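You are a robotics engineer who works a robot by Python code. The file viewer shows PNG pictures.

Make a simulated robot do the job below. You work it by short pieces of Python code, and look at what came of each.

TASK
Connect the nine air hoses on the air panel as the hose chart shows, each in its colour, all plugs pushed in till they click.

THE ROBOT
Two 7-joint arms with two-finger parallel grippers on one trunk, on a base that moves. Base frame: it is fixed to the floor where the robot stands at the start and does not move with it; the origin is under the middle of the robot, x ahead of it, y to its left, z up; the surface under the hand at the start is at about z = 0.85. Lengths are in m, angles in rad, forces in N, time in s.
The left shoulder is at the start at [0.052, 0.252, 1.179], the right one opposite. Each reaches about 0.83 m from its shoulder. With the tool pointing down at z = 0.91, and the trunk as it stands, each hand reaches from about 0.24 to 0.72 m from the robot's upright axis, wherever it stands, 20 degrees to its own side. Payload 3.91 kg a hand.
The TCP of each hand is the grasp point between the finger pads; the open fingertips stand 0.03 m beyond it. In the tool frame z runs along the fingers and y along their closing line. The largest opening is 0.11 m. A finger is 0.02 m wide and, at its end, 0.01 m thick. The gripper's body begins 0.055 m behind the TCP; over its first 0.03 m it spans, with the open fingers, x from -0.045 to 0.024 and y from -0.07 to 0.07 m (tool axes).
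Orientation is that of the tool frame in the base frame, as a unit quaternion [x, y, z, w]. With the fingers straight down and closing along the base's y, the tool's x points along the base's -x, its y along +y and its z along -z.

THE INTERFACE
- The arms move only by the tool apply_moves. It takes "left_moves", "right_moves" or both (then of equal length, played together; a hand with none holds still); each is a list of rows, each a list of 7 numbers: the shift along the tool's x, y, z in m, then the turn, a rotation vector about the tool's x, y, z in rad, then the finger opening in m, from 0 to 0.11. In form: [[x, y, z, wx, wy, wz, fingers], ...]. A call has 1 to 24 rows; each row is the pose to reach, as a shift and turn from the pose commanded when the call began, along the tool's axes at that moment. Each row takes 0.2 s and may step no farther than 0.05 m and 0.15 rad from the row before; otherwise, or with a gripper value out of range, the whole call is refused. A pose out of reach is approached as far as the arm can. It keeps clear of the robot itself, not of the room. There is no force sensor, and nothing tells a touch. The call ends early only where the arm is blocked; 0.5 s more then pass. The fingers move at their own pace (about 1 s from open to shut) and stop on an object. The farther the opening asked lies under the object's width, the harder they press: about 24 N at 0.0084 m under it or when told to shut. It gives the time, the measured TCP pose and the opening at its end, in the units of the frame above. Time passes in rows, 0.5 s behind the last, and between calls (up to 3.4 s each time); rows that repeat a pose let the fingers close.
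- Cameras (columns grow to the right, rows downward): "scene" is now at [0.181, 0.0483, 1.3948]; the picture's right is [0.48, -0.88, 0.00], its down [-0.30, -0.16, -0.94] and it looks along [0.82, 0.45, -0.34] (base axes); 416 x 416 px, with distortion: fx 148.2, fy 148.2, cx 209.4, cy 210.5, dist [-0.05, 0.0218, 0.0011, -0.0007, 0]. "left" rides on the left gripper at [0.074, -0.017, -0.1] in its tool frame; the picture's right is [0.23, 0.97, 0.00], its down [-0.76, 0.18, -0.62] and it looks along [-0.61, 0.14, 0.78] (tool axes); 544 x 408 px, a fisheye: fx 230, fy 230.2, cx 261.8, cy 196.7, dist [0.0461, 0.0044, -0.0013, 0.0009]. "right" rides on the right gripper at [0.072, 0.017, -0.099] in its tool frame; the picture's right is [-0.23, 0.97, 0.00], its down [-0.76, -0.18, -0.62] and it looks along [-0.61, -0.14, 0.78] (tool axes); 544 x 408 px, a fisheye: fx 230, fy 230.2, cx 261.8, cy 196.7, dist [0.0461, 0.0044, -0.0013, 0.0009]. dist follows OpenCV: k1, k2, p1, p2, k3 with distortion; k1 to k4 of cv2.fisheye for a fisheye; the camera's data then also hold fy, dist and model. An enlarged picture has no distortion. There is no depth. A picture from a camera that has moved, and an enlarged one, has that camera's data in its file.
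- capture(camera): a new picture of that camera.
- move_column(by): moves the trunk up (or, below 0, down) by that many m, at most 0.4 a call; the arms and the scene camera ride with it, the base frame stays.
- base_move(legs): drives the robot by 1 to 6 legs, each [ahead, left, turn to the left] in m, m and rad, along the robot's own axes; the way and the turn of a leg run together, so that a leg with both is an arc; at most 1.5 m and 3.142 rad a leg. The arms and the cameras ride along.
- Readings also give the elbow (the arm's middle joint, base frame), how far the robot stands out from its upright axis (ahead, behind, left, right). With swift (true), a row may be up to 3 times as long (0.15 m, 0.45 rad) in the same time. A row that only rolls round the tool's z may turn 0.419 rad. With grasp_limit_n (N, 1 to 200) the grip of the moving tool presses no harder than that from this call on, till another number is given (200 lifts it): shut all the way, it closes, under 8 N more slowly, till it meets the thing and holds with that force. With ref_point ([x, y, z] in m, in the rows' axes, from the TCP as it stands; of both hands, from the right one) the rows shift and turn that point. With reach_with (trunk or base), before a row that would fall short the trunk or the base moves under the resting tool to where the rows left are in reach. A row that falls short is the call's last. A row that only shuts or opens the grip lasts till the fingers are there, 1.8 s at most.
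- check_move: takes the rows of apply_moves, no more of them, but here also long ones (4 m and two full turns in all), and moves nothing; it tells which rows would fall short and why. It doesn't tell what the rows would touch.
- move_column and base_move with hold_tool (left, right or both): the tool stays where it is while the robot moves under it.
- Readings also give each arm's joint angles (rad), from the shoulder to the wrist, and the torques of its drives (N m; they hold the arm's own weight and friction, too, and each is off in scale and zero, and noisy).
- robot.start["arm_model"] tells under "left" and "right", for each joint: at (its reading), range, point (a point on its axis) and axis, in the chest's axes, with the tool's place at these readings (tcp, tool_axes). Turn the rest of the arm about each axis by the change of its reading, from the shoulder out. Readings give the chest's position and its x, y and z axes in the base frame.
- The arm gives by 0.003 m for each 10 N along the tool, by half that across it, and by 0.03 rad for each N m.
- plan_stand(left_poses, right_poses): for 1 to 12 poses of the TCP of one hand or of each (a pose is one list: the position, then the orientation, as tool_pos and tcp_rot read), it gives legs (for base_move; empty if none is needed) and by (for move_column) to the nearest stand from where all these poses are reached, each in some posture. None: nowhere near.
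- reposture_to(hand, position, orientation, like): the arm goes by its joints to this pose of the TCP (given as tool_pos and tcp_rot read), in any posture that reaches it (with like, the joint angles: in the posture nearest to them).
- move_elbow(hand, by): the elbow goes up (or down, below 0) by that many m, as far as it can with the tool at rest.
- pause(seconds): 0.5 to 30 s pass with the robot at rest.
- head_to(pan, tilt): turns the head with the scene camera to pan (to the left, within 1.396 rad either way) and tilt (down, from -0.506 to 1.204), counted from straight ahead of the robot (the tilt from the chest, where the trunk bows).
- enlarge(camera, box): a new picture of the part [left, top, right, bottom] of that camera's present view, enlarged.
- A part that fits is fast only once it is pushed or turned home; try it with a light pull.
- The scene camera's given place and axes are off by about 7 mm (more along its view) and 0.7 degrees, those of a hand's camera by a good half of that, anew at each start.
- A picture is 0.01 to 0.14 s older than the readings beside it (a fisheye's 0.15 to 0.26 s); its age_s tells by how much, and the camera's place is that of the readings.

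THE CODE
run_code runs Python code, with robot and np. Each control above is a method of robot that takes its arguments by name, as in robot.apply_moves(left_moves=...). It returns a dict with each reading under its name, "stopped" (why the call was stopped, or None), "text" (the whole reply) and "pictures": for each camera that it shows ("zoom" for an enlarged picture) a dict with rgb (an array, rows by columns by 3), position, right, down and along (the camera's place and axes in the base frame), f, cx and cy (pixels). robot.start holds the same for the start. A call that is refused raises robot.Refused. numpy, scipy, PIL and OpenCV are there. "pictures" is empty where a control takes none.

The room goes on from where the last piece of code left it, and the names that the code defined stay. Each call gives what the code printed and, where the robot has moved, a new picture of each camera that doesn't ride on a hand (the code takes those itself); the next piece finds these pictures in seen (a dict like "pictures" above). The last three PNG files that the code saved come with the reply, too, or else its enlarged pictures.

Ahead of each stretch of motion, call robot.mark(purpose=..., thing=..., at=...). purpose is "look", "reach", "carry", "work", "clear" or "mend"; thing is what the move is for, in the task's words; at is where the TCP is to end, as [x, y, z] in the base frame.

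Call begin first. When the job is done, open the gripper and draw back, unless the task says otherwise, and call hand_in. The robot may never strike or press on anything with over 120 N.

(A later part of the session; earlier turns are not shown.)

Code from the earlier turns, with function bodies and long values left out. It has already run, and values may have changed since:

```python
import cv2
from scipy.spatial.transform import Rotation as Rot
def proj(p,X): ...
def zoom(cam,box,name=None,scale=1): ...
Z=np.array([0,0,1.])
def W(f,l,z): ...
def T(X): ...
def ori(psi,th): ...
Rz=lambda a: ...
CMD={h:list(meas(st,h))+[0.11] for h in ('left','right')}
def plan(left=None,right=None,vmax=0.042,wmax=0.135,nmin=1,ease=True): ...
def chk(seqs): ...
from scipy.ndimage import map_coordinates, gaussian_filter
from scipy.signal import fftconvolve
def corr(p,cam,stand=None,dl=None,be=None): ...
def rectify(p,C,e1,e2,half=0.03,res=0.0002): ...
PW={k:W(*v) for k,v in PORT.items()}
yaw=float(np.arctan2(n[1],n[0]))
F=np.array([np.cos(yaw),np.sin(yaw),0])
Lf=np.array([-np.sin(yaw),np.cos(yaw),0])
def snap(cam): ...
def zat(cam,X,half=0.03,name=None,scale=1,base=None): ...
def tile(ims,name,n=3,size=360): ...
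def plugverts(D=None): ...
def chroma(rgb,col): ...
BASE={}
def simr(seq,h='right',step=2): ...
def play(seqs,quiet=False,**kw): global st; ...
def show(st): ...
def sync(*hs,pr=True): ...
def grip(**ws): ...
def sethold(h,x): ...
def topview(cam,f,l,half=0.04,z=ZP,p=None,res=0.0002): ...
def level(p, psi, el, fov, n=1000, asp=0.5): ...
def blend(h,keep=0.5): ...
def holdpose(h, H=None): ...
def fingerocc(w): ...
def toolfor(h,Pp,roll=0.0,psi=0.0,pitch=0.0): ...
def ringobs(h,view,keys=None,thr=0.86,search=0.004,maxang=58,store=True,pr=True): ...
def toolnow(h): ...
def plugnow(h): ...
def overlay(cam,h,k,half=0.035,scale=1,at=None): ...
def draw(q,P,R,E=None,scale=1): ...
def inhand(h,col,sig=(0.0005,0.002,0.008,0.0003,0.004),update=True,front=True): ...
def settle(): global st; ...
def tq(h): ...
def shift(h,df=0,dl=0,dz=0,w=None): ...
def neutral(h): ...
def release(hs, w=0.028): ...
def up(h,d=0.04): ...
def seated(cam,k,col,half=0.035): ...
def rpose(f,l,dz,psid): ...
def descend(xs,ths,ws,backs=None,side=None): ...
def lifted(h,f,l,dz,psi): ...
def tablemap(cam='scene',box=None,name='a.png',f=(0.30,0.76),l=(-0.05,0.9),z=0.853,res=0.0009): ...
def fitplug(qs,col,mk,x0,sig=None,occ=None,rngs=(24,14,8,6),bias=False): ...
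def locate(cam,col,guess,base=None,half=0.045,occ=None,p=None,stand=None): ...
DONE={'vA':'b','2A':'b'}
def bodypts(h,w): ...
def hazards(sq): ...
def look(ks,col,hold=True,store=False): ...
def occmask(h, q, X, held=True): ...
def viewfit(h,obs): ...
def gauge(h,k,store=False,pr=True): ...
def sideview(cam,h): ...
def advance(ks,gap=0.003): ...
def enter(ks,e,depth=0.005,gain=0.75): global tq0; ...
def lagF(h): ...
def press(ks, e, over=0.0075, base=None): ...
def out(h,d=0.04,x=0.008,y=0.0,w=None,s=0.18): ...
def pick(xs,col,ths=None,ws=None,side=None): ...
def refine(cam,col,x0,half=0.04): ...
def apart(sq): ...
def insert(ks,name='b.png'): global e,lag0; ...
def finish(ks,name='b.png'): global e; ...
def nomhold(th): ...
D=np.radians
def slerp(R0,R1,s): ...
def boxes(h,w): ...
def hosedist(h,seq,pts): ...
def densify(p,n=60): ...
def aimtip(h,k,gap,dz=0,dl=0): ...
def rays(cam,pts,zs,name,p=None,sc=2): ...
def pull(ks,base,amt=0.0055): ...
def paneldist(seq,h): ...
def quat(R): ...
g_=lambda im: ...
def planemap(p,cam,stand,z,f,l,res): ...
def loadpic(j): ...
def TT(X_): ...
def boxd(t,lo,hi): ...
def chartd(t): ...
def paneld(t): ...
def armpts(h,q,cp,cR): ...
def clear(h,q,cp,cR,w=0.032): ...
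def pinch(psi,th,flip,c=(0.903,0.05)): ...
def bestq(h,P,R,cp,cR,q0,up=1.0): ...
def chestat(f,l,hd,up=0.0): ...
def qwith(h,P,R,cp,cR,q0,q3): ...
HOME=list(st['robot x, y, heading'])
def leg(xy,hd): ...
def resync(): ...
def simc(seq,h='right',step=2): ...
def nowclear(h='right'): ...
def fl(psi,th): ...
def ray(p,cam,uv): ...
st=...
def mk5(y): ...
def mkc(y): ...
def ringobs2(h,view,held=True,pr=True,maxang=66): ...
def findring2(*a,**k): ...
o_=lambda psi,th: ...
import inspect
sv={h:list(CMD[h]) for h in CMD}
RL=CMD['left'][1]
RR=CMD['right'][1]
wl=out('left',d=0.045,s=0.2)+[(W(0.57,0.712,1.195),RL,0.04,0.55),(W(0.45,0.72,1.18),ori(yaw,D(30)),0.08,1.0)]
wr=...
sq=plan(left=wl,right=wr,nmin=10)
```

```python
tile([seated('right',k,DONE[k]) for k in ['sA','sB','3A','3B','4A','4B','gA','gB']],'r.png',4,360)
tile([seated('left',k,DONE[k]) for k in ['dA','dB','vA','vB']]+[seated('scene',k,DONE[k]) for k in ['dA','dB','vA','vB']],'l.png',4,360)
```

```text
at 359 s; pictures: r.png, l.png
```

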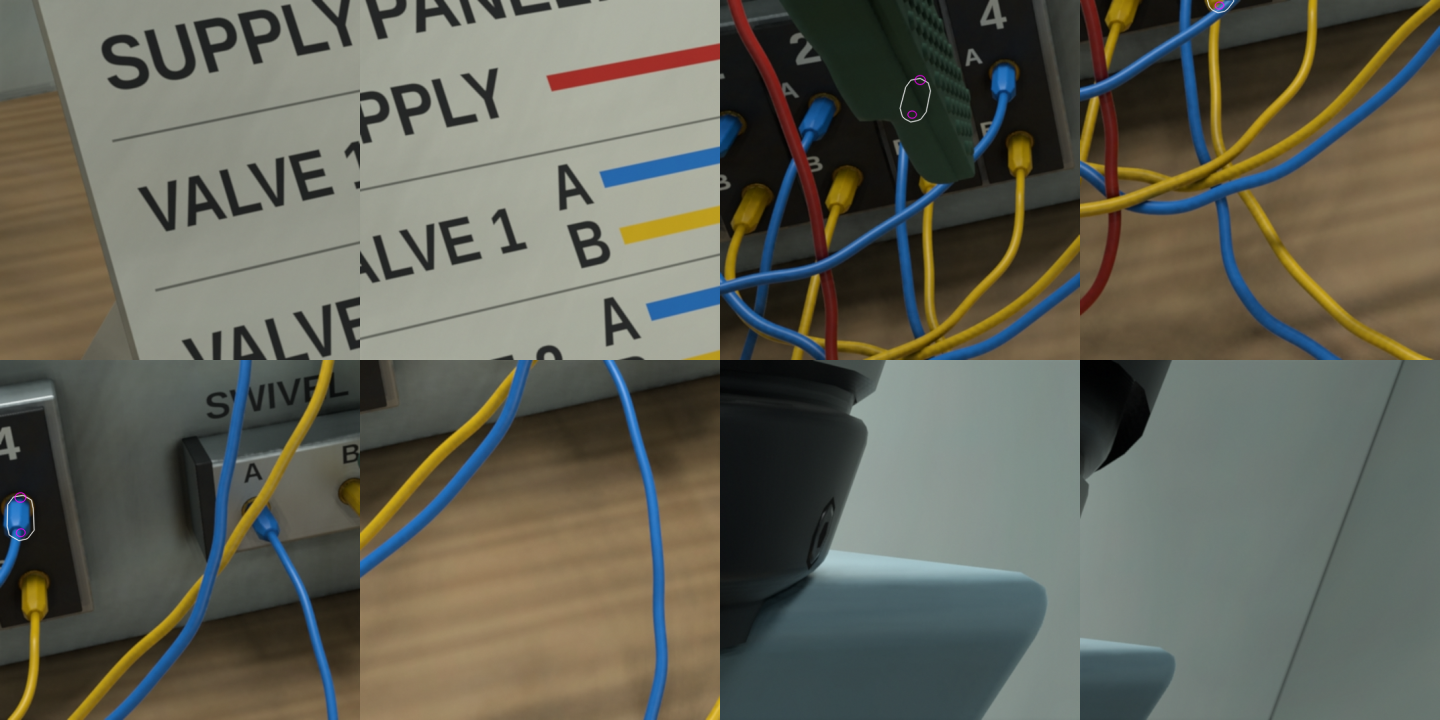

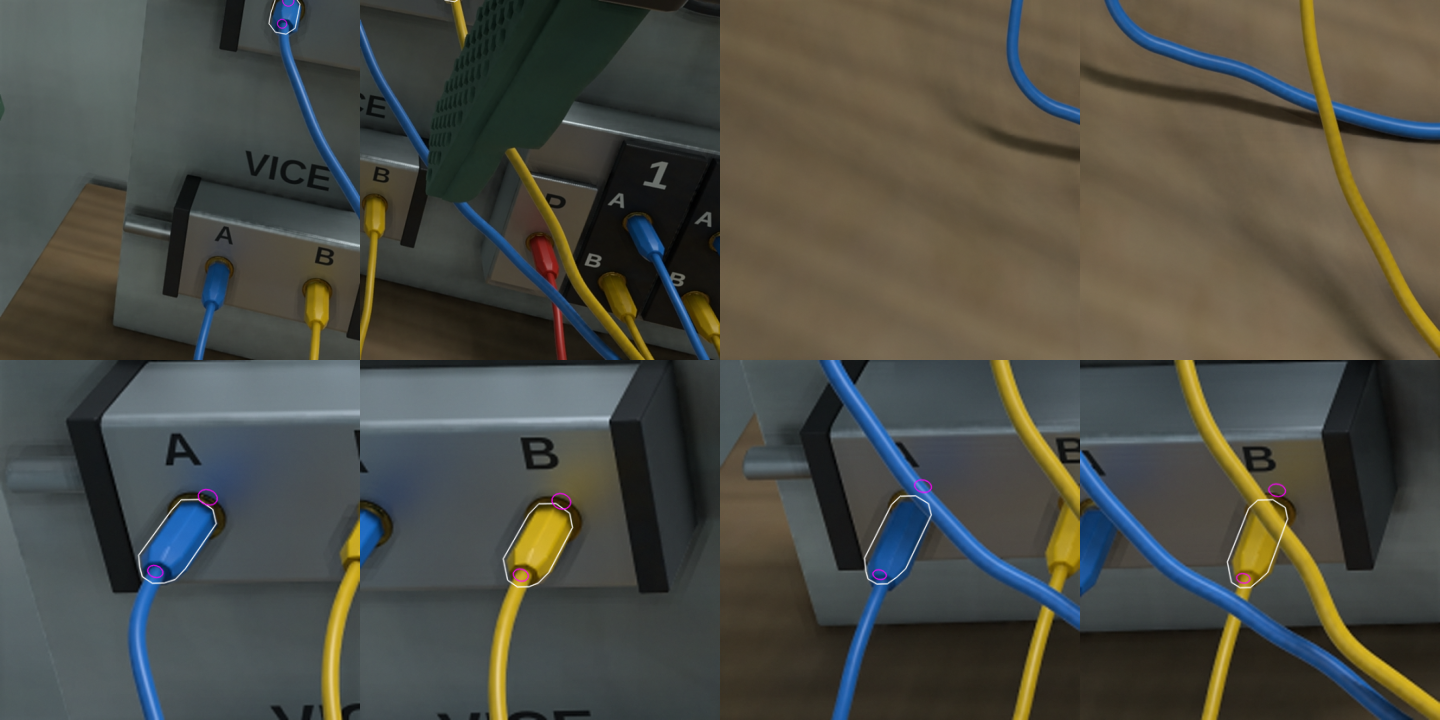

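```python
for h in ('left','right'):
    BASE[h]=robot.capture(camera=h)['pictures'][h]
tile([seated('right',k,DONE[k],0.025) for k in ['sA','sB','2B','3B','4A','4B','gA','gB']],'r.png',4,360)
tile([seated('left',k,DONE[k],0.025) for k in ['dA','dB','vA','vB','P','sup','1A','1B']],'l.png',4,360)
from PIL import Image
Image.fromarray(np.hstack([BASE['left']['rgb'][::-1,::-1],BASE['right']['rgb'][::-1,::-1]])).resize((1632,612)).save('h.png')
```

```text
at 359 s; pictures: r.png, l.png, h.png
```

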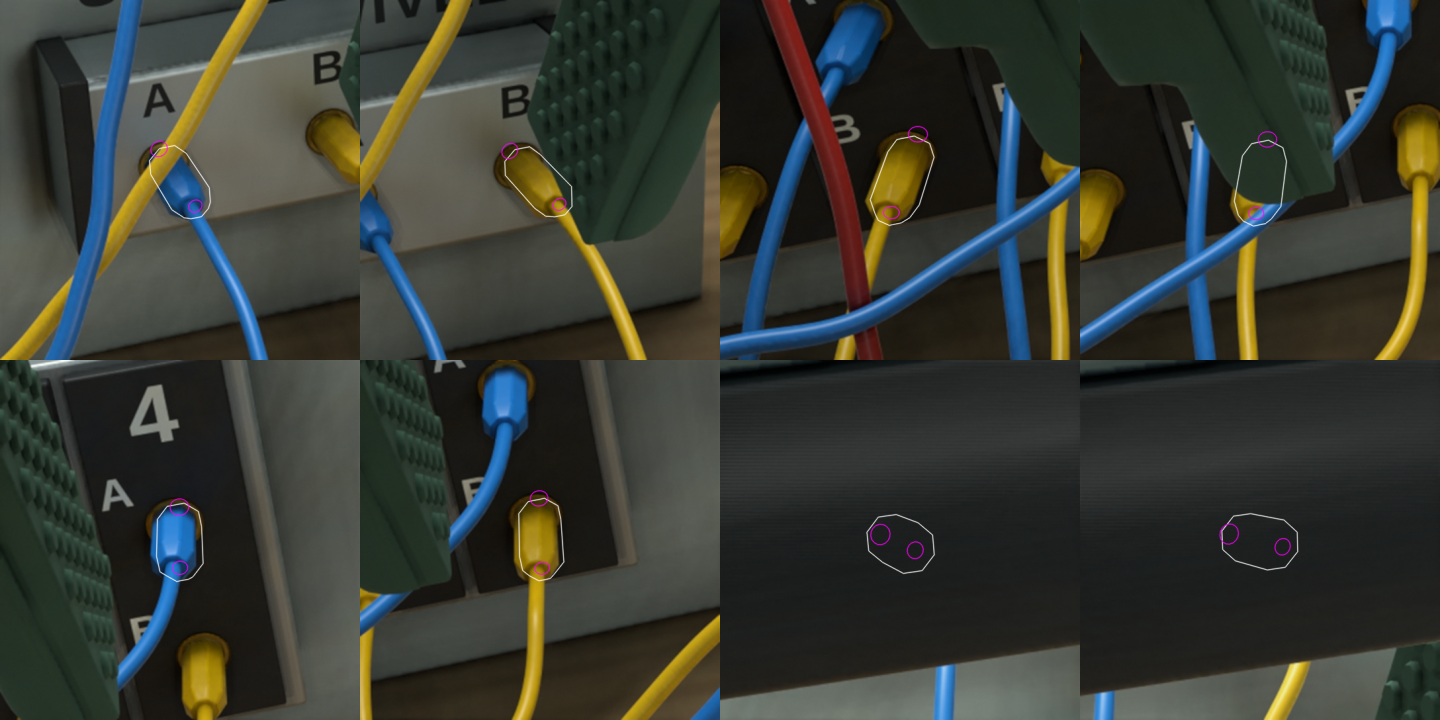

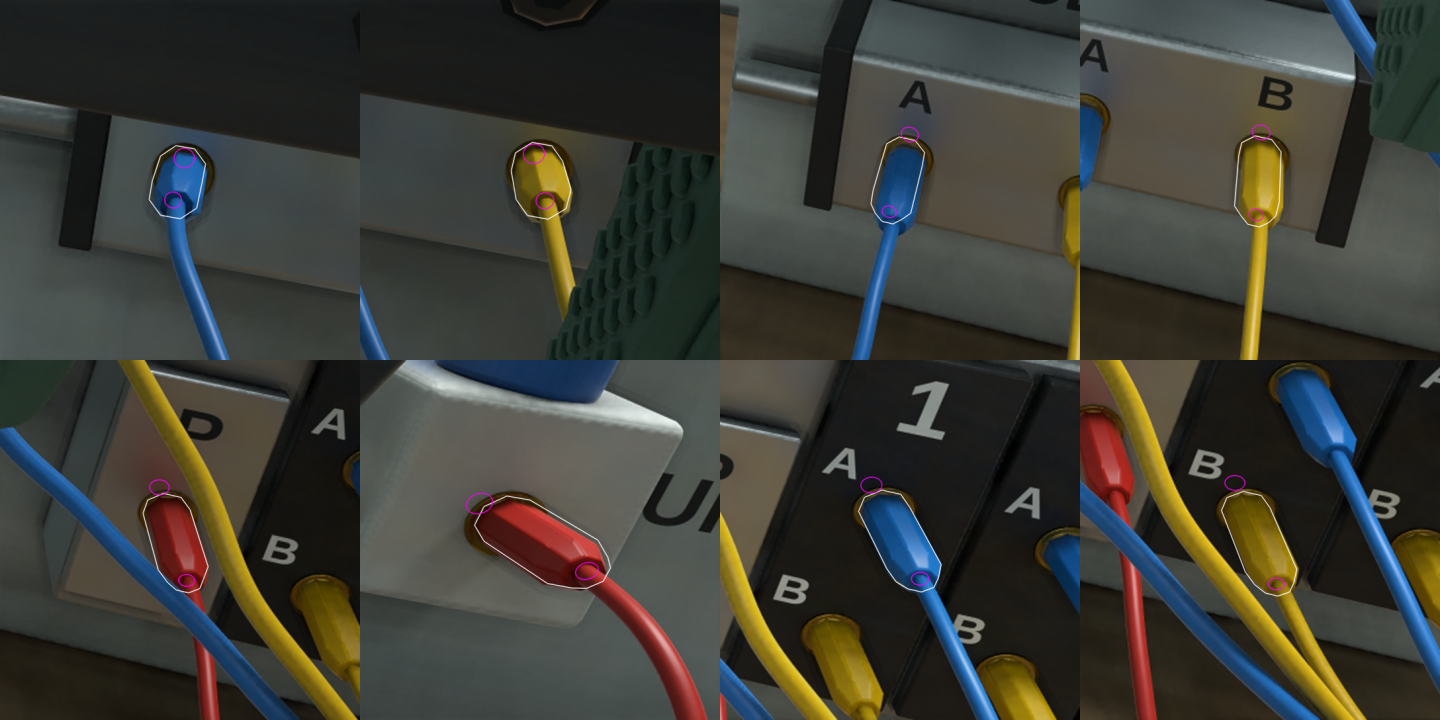

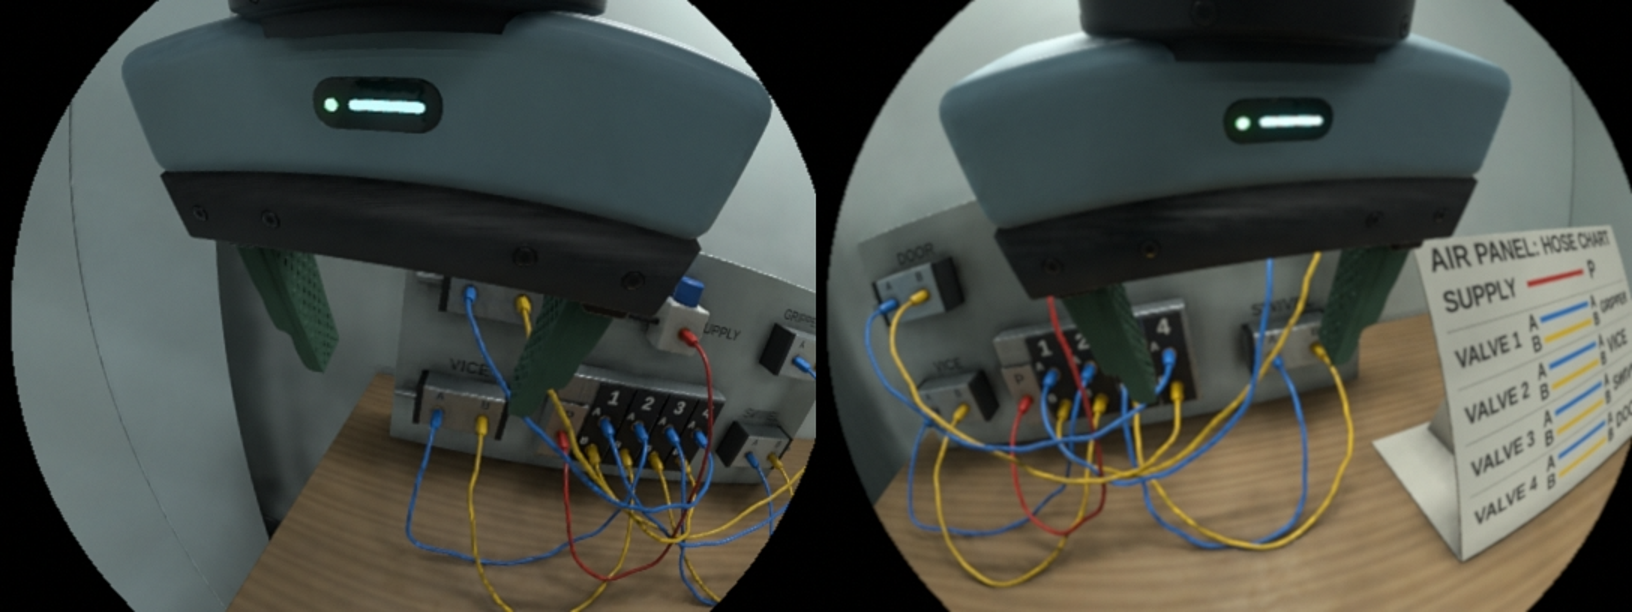

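```python
ims=[]
for cam in ('left','scene','right'):
    for k in ('vA','vB'):
        p=zat(cam,PW[k]-F*0.010,0.016,base=BASE.get(cam) if cam!='scene' else None)
        if p is None: continue
        im=p['rgb'] if cam=='scene' else p['rgb'][::-1,::-1]
        im=np.clip(im.astype(float)*1.6,0,255).astype(np.uint8)
        ims.append(im);print(cam,k,im.shape,p['f'])
tile(ims,'v.png',2,600)
print(T(PW['vA']),T(PW['vB']),T(PW['dA']),T(PW['dB']))
```

```text
left vA (544, 544, 3) 2029.4
left vB (544, 544, 3) 2029.4
right vA (544, 544, 3) 2029.4
right vB (544, 544, 3) 2029.4
[0.7101 0.7212 0.9518] [0.7102 0.6611 0.9517] [0.7098 0.7082 1.1219] [0.7098 0.6481 1.1219]
at 359 s; pictures: v.png
```

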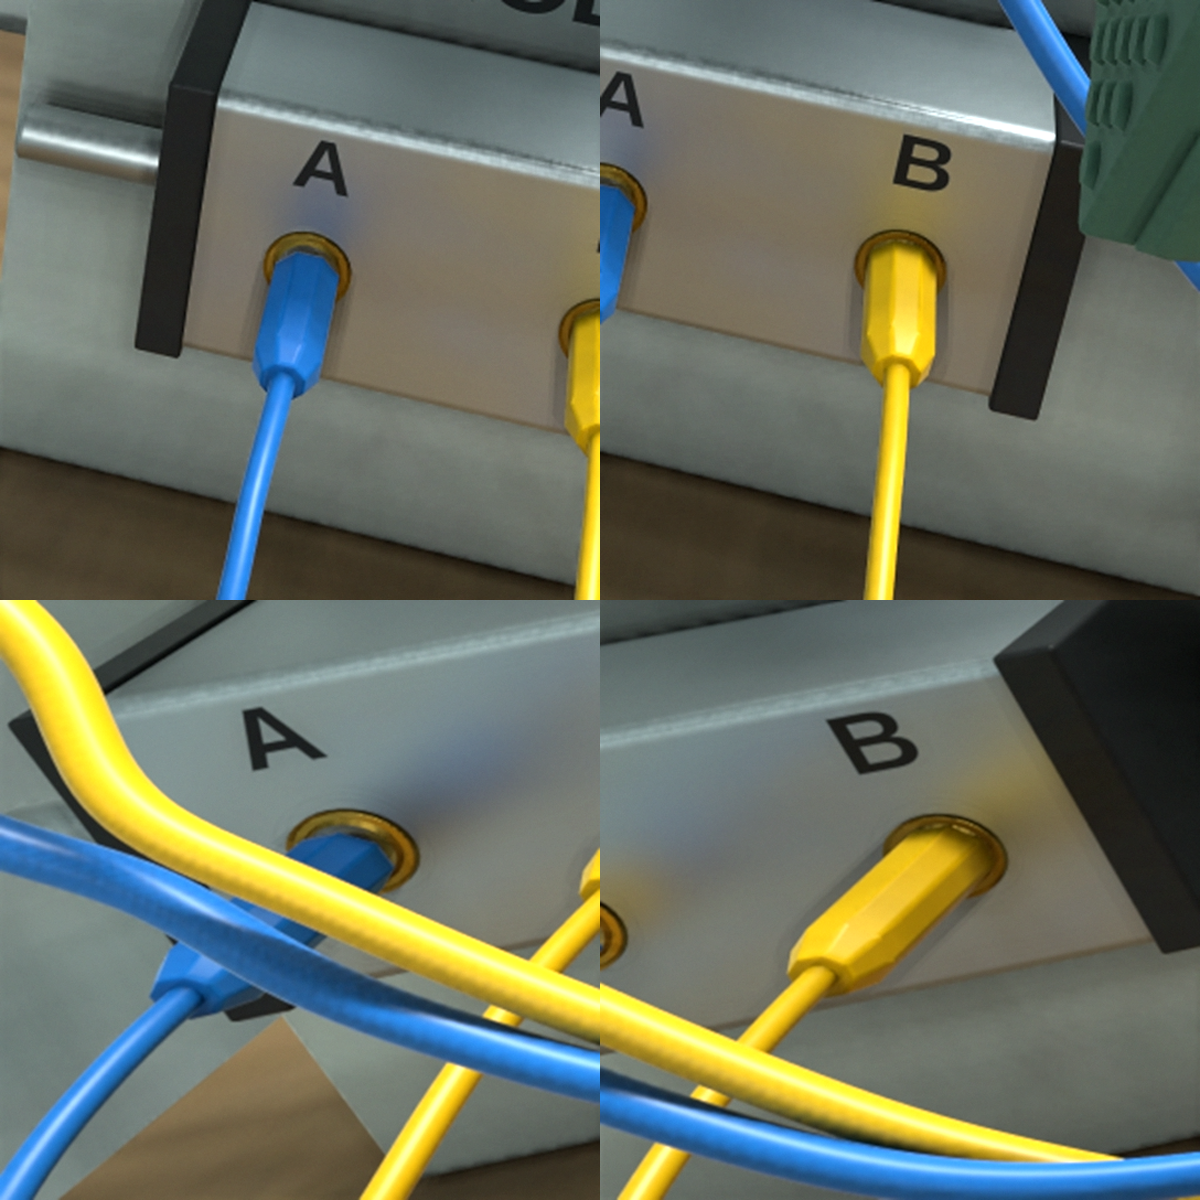

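```python
def close(cam,k,half=0.016,g=1.6,crop=0.28):
    p=zat(cam,PW[k]-F*0.008,half if cam!='scene' else 0.03,base=BASE.get(cam) if cam!='scene' else None)
    if p is None: return np.zeros((100,100,3),np.uint8)
    im=p['rgb'] if cam=='scene' else p['rgb'][::-1,::-1]
    n=im.shape[0];c=int(n*crop);im=im[c:n-c,c:im.shape[1]-c]
    im=np.ascontiguousarray(np.clip(im.astype(float)*g,0,255).astype(np.uint8));im=cv2.resize(im,(400,400),interpolation=cv2.INTER_CUBIC)
    cv2.putText(im,k+' '+cam,(5,22),0,0.7,(255,255,255),2);return im
tile([close('left',k) for k in ['vA','vB','P','sup','1A','1B','2A','2B','3A','3B','4A','4B']],'l.png',4,400)
tile([close('right',k) for k in ['dA','dB','1A','1B','2A','2B','4A','4B','sA','sB','P','vA']],'r.png',4,400)
tile([close('left',k) for k in ['gA','gB','sA','sB']]+[close('scene',k,g=1.2) for k in ['gA','gB','3A','3B','dA','dB','2A','vA']],'s.png',4,400)
```

```text
at 359 s; pictures: l.png, r.png, s.png
```

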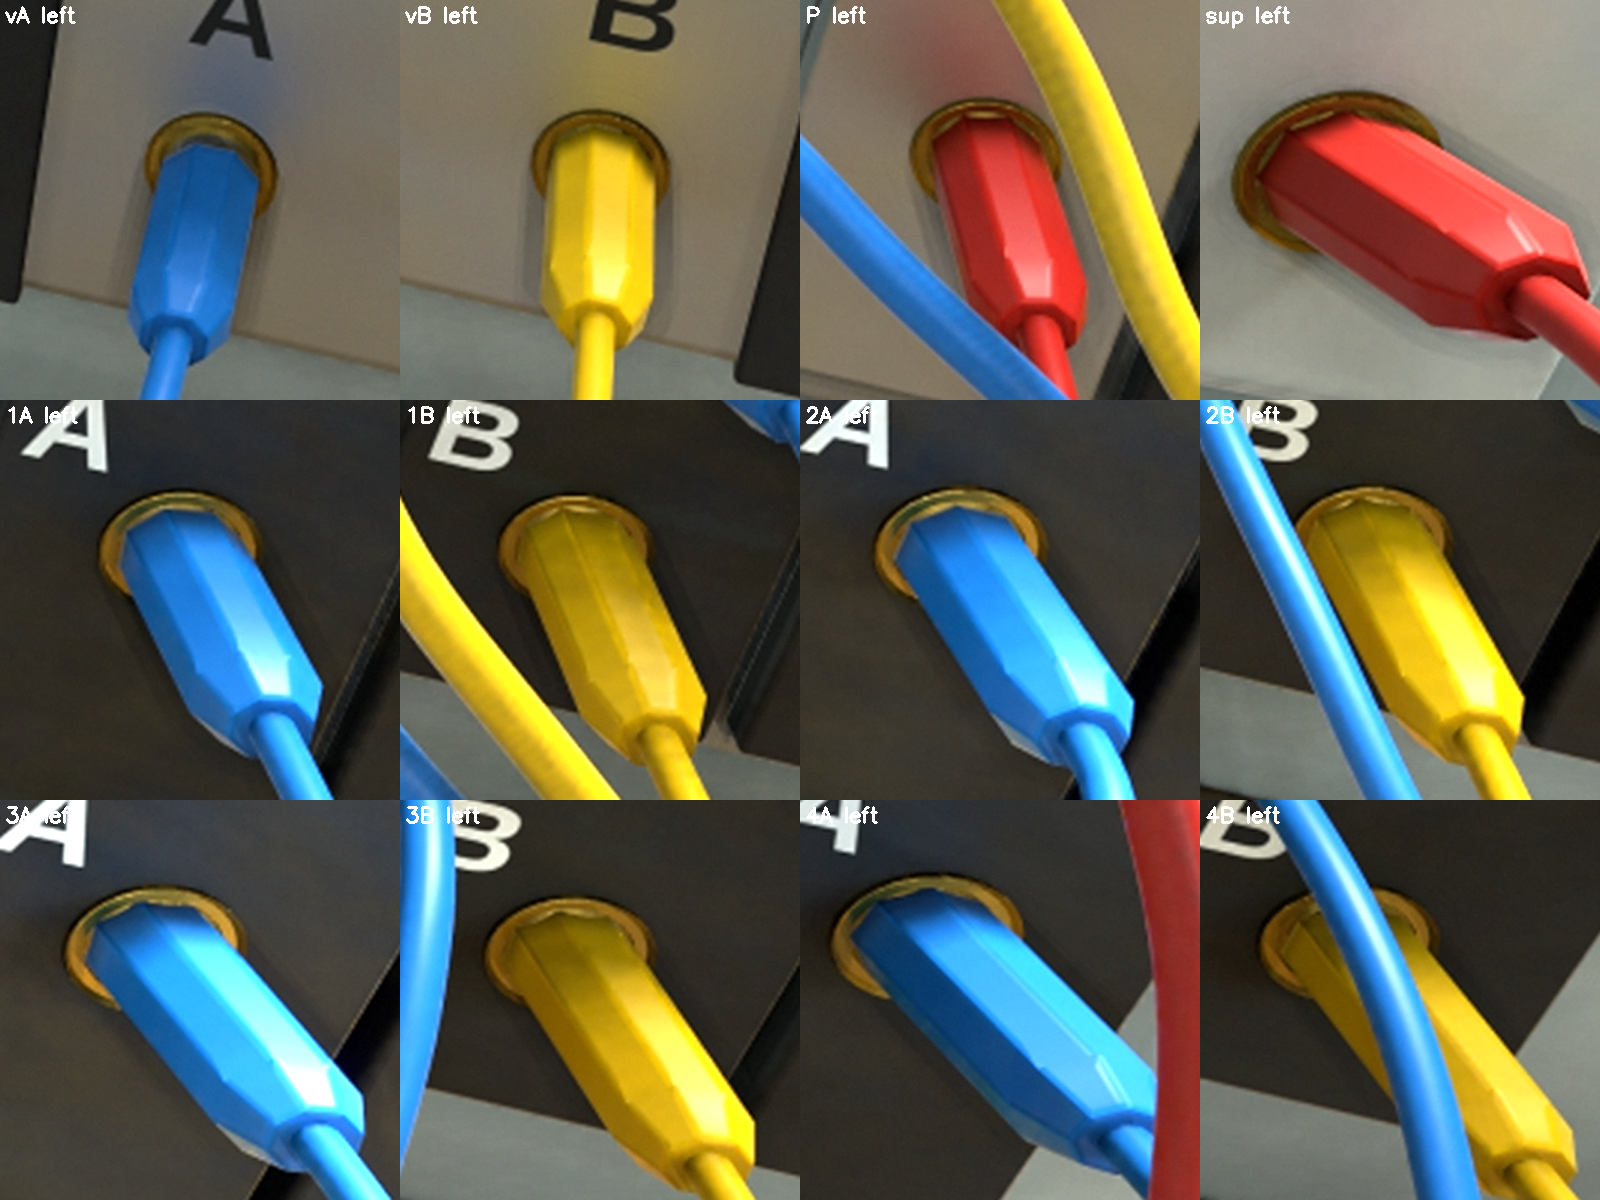

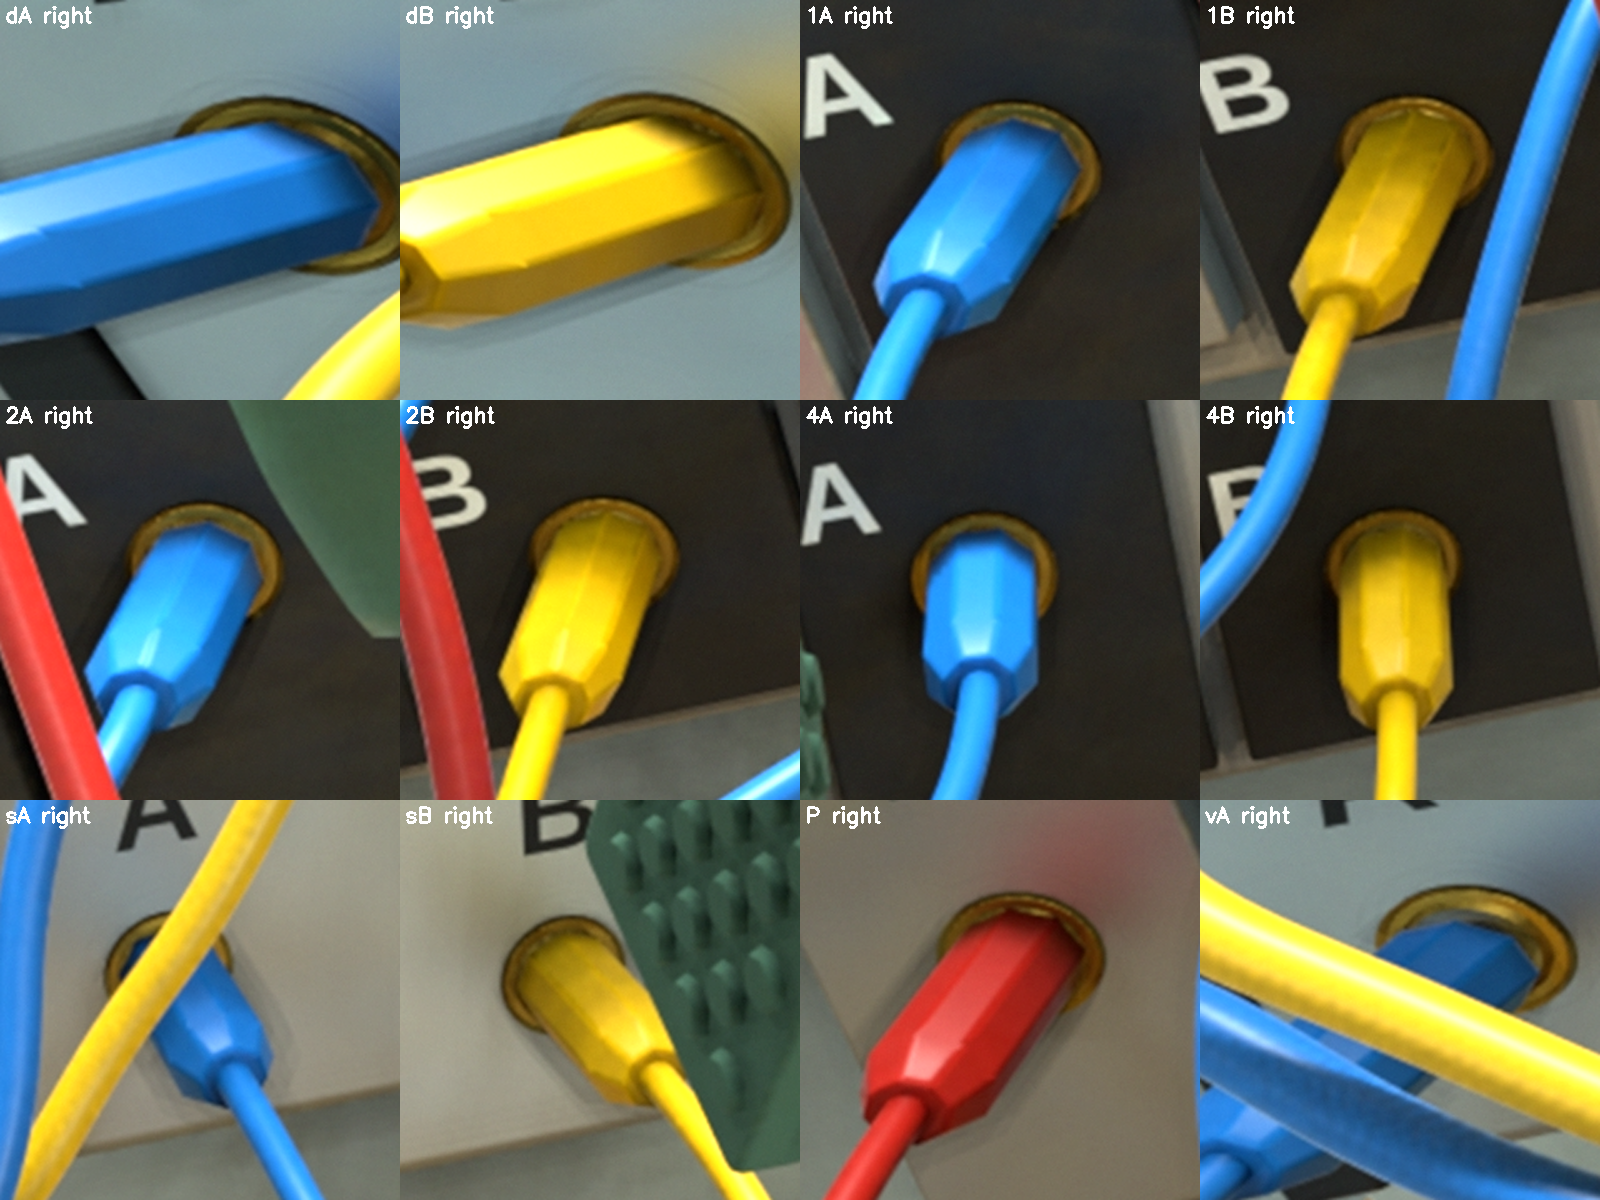

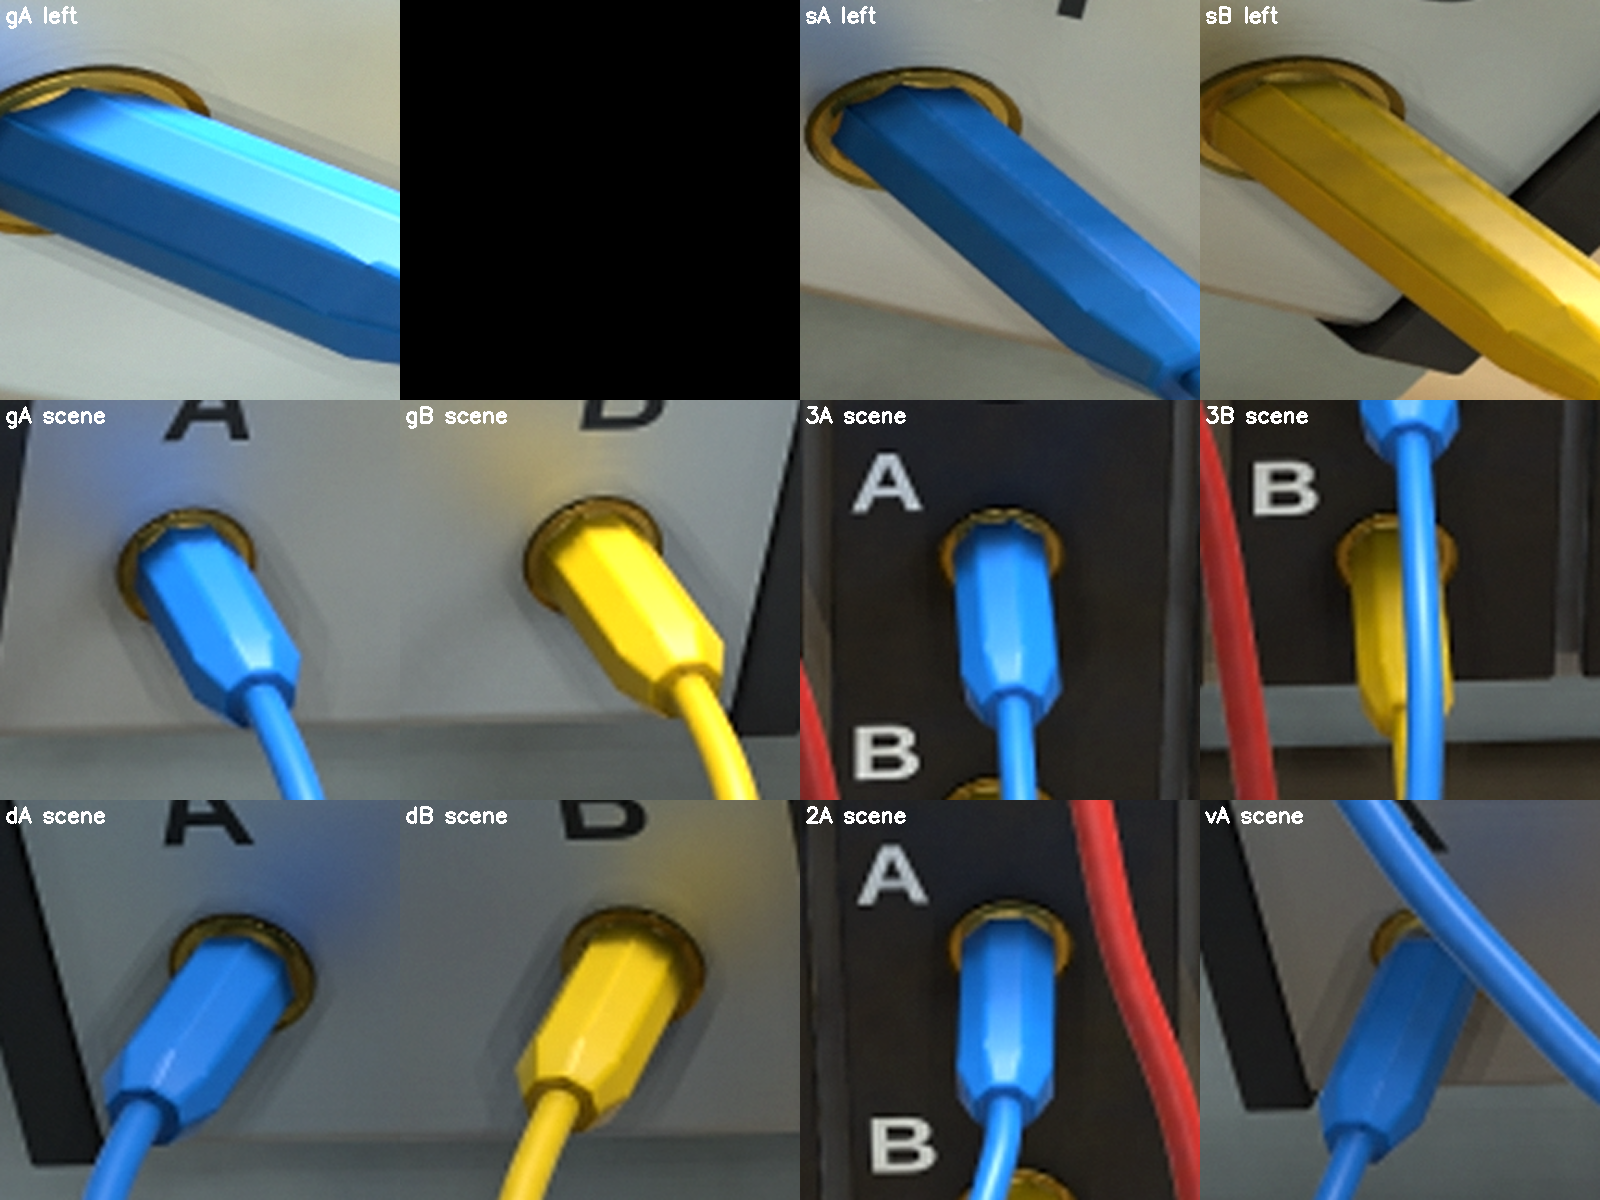

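```python
def ringc(q,C,search=0.004):
    im,g=rectify(q,C,-Lf,-Z,half=search+0.012)
    A,B=np.meshgrid(g,g);X=C-A.reshape(-1,1)*Lf-B.reshape(-1,1)*Z
    uv=proj(q,C+(plugverts()*[1,1.12,1.12])@Rz(yaw).T);hv=cv2.convexHull(uv.astype(np.float32))
    M=np.zeros(q['rgb'].shape[:2],np.uint8);cv2.fillConvexPoly(M,np.round(hv).astype(np.int32),1)
    u=proj(q,X);occ=map_coordinates(M.astype(float),[u[:,1],u[:,0]],order=0).reshape(A.shape)>0
    valid=(~occ&(im.sum(-1)>0)&(chroma(im,'b')<18)).astype(float)
    # outer edge of the brass ring only
    b=(0.6*im[...,0]+0.4*im[...,1]-im[...,2])*valid
    kk=np.arange(-0.0116,0.01161,0.0002);rr=np.hypot(*np.meshgrid(kk,kk))
    t=gaussian_filter((rr<0.0088).astype(float),2.0);m=((rr<0.011)&(rr>0.0072)).astype(float);t=t*m
    cv=lambda a,c:fftconvolve(a,c,'same')
    n=np.maximum(cv(valid,m),1);sb=cv(b,m);st_=cv(valid,t);vb=np.maximum(cv(b*b,m)-sb**2/n,0)+n;vt=np.maximum(cv(valid,t*t)-st_**2/n,1e-3)
    sc=(cv(b,t)-sb*st_/n)/np.sqrt(vb*vt);sc[np.hypot(A,B)>search]=-1
    i,j=np.unravel_index(sc.argmax(),sc.shape);sub=lambda a,b_,c:0.5*(a-c)/min(a-2*b_+c,-1e-9)
    return C-Lf*(g[j]+0.0002*sub(*sc[i,j-1:j+2]))-Z*(g[i]+0.0002*sub(*sc[i-1:i+2,j])),sc[i,j]
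def gapof(cam,k,pr=True):
    p=zat(cam,PW[k]-F*0.012,0.025 if cam!='scene' else 0.035,base=BASE.get(cam) if cam!='scene' else None)
    if p is None: return None
    q=corr(p,cam);C,s=ringc(q,PW[k]);C,s=ringc(q,C,0.002)
    mk=lambda y:(C-F*y[0],Rot.from_euler('ZYX',[yaw+y[1],y[2],y[3]]).as_matrix())
    y,sd,Es,m=fitplug([q],DONE[k],mk,np.zeros(4),sig=np.array([0.003,0.004,0.004,0.05]),occ=lambda X,q_,c,n:(X-C)@F>-0.006,rngs=(16,10,6))
    if pr: print(cam,k,'gap %.2f mm'%(y[0]*1000),'tilt',y[1:].round(3),'ring %.2f'%s,(T(C-PW[k])*1000).round(1),'n',len(Es[0]),'med %.2f'%m)
    im=draw(q,*mk(y),Es[0]);a=np.linspace(0,2*np.pi,40)
    for u in proj(q,C+0.0088*(np.outer(np.cos(a),Lf)+np.outer(np.sin(a),Z))): cv2.circle(im,tuple(np.round(u).astype(int)),1,(255,0,0),-1)
    n=im.shape[0];c=n//5;im=im[c:n-c,c:im.shape[1]-c]
    return y[0],(im if cam=='scene' else im[::-1,::-1])
ims=[]
for cam,ks in (('left',['vA','vB','dA','dB','P','sup','1A','1B','2A','3A','3B','sA','sB']),('right',['dA','dB','1A','1B','2B','4A','4B','P']),('scene',['dA','dB','vA','1A','2A','3A','4A','gA','gB','P','sup'])):
    for k in ks:
        try:
            r=gapof(cam,k)
            if r: ims.append(cv2.resize(np.ascontiguousarray(r[1]),(300,300)))
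        except Exception as ex: print(cam,k,ex)
tile(ims,'g.png',7,230)
```

```text
left vA gap 3.76 mm tilt [ 0.03  -0.001  0.039] ring 0.92 [-0.  -1.  -1.4] n 50 med 0.26
left vB gap -0.39 mm tilt [ 0.021 -0.    -0.031] ring 0.82 [ 0.  -1.  -1.5] n 47 med 0.28
left dA gap 0.05 mm tilt [ 0.015 -0.    -0.002] ring 0.93 [ 0.  -0.8 -1.5] n 43 med 0.16
left dB gap -1.15 mm tilt [-0.013 -0.001 -0.103] ring 0.76 [-0.  -1.1 -1.3] n 39 med 0.81
left P gap -1.68 mm tilt [ 0.045 -0.     0.08 ] ring 0.57 [-0.  -0.4 -1.3] n 52 med 0.87
left sup gap -0.75 mm tilt [0.001 0.    0.134] ring 0.94 [-0.  -0.  -0.9] n 70 med 0.53
left 1A gap -0.04 mm tilt [ 0.    -0.    -0.143] ring 0.93 [ 0.  -0.5 -0.7] n 57 med 0.15
left 1B gap -0.77 mm tilt [ 0.025  0.    -0.017] ring 0.98 [ 0.  -0.5 -0.7] n 58 med 0.36
left 2A gap -0.52 mm tilt [-0.001 -0.027 -0.01 ] ring 0.90 [-0.  -0.5 -0.6] n 66 med 0.30
left 3A gap -0.94 mm tilt [-0.002 -0.002 -0.042] ring 0.91 [ 0.  -0.4 -0.5] n 71 med 0.35
left 3B gap -0.80 mm tilt [-0.    -0.035 -0.083] ring 0.98 [ 0.  -0.5 -0.4] n 70 med 0.33
left sA gap -0.92 mm tilt [-0.001 -0.006 -0.241] ring 0.86 [-0.   0.5  0. ] n 104 med 0.12
left sB gap 0.01 mm tilt [-0.001 -0.006 -0.271] ring 0.93 [-0.   1.   0.2] n 124 med 0.57
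right dA gap 0.63 mm tilt [ 0.     0.002 -0.048] ring 0.95 [-0.   0.2 -0.1] n 117 med 0.30
right dB gap -0.97 mm tilt [ 0.    -0.009 -0.125] ring 0.77 [-0.   0.8 -0.3] n 90 med 0.21
right 1A gap 0.03 mm tilt [ 0.003 -0.004 -0.153] ring 0.97 [0.  0.9 0.1] n 54 med 0.13
right 1B gap -1.92 mm tilt [-0.    -0.041 -0.146] ring 0.98 [0.  1.1 0.3] n 56 med 0.42
right 2B gap -0.53 mm tilt [-0.007  0.001 -0.176] ring 0.98 [-0.   1.2  0.2] n 47 med 0.39
right 4A gap -1.14 mm tilt [-0.024  0.     0.093] ring 0.94 [ 0.   1.5 -0.3] n 39 med 0.28
right 4B gap 1.25 mm tilt [-0.014 -0.     0.064] ring 0.98 [0.  1.4 0.1] n 44 med 0.72
right P gap -1.00 mm tilt [ 0.001 -0.002 -0.158] ring 0.95 [0.  0.9 0.1] n 58 med 0.27
scene dA gap 0.17 mm tilt [ 0.002 -0.002 -0.078] ring 0.95 [ 0.  -0.9 -0.1] n 38 med 0.25
scene dB gap -0.94 mm tilt [ 0.001 -0.001 -0.173] ring 0.76 [-0.  -0.7 -0.4] n 35 med 0.36
scene vA gap 3.53 mm tilt [ 0.073 -0.001 -0.02 ] ring 0.85 [-0.  -0.8  0.5] n 42 med 0.75
scene 1A gap -0.40 mm tilt [ 0.003 -0.    -0.078] ring 0.92 [ 0.  -0.7  0.1] n 32 med 0.15
scene 2A gap 0.21 mm tilt [-0.025 -0.     0.024] ring 0.93 [-0.  -0.9  0.2] n 35 med 0.24
scene 3A gap -1.04 mm tilt [-0.01  -0.    -0.037] ring 0.91 [-0.  -0.8  0.2] n 33 med 0.38
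scene 4A gap -1.30 mm tilt [-0.     0.    -0.243] ring 0.85 [ 0.  -1.  -0.4] n 32 med 0.59
scene gA gap -1.61 mm tilt [-0.002 -0.02   0.01 ] ring 0.92 [-0.  -0.7  0.2] n 31 med 0.23
scene gB gap 0.08 mm tilt [-0.027 -0.001 -0.029] ring 0.85 [ 0.  -0.7  0.4] n 37 med 0.25
scene P gap -0.76 mm tilt [ 0.003 -0.001  0.018] ring 0.95 [-0.  -0.9  0.3] n 34 med 0.35
scene sup gap -0.55 mm tilt [-0.001 -0.     0.033] ring 0.97 [ 0.  -0.8  0.1] n 32 med 0.47
at 359 s; pictures: g.png
```

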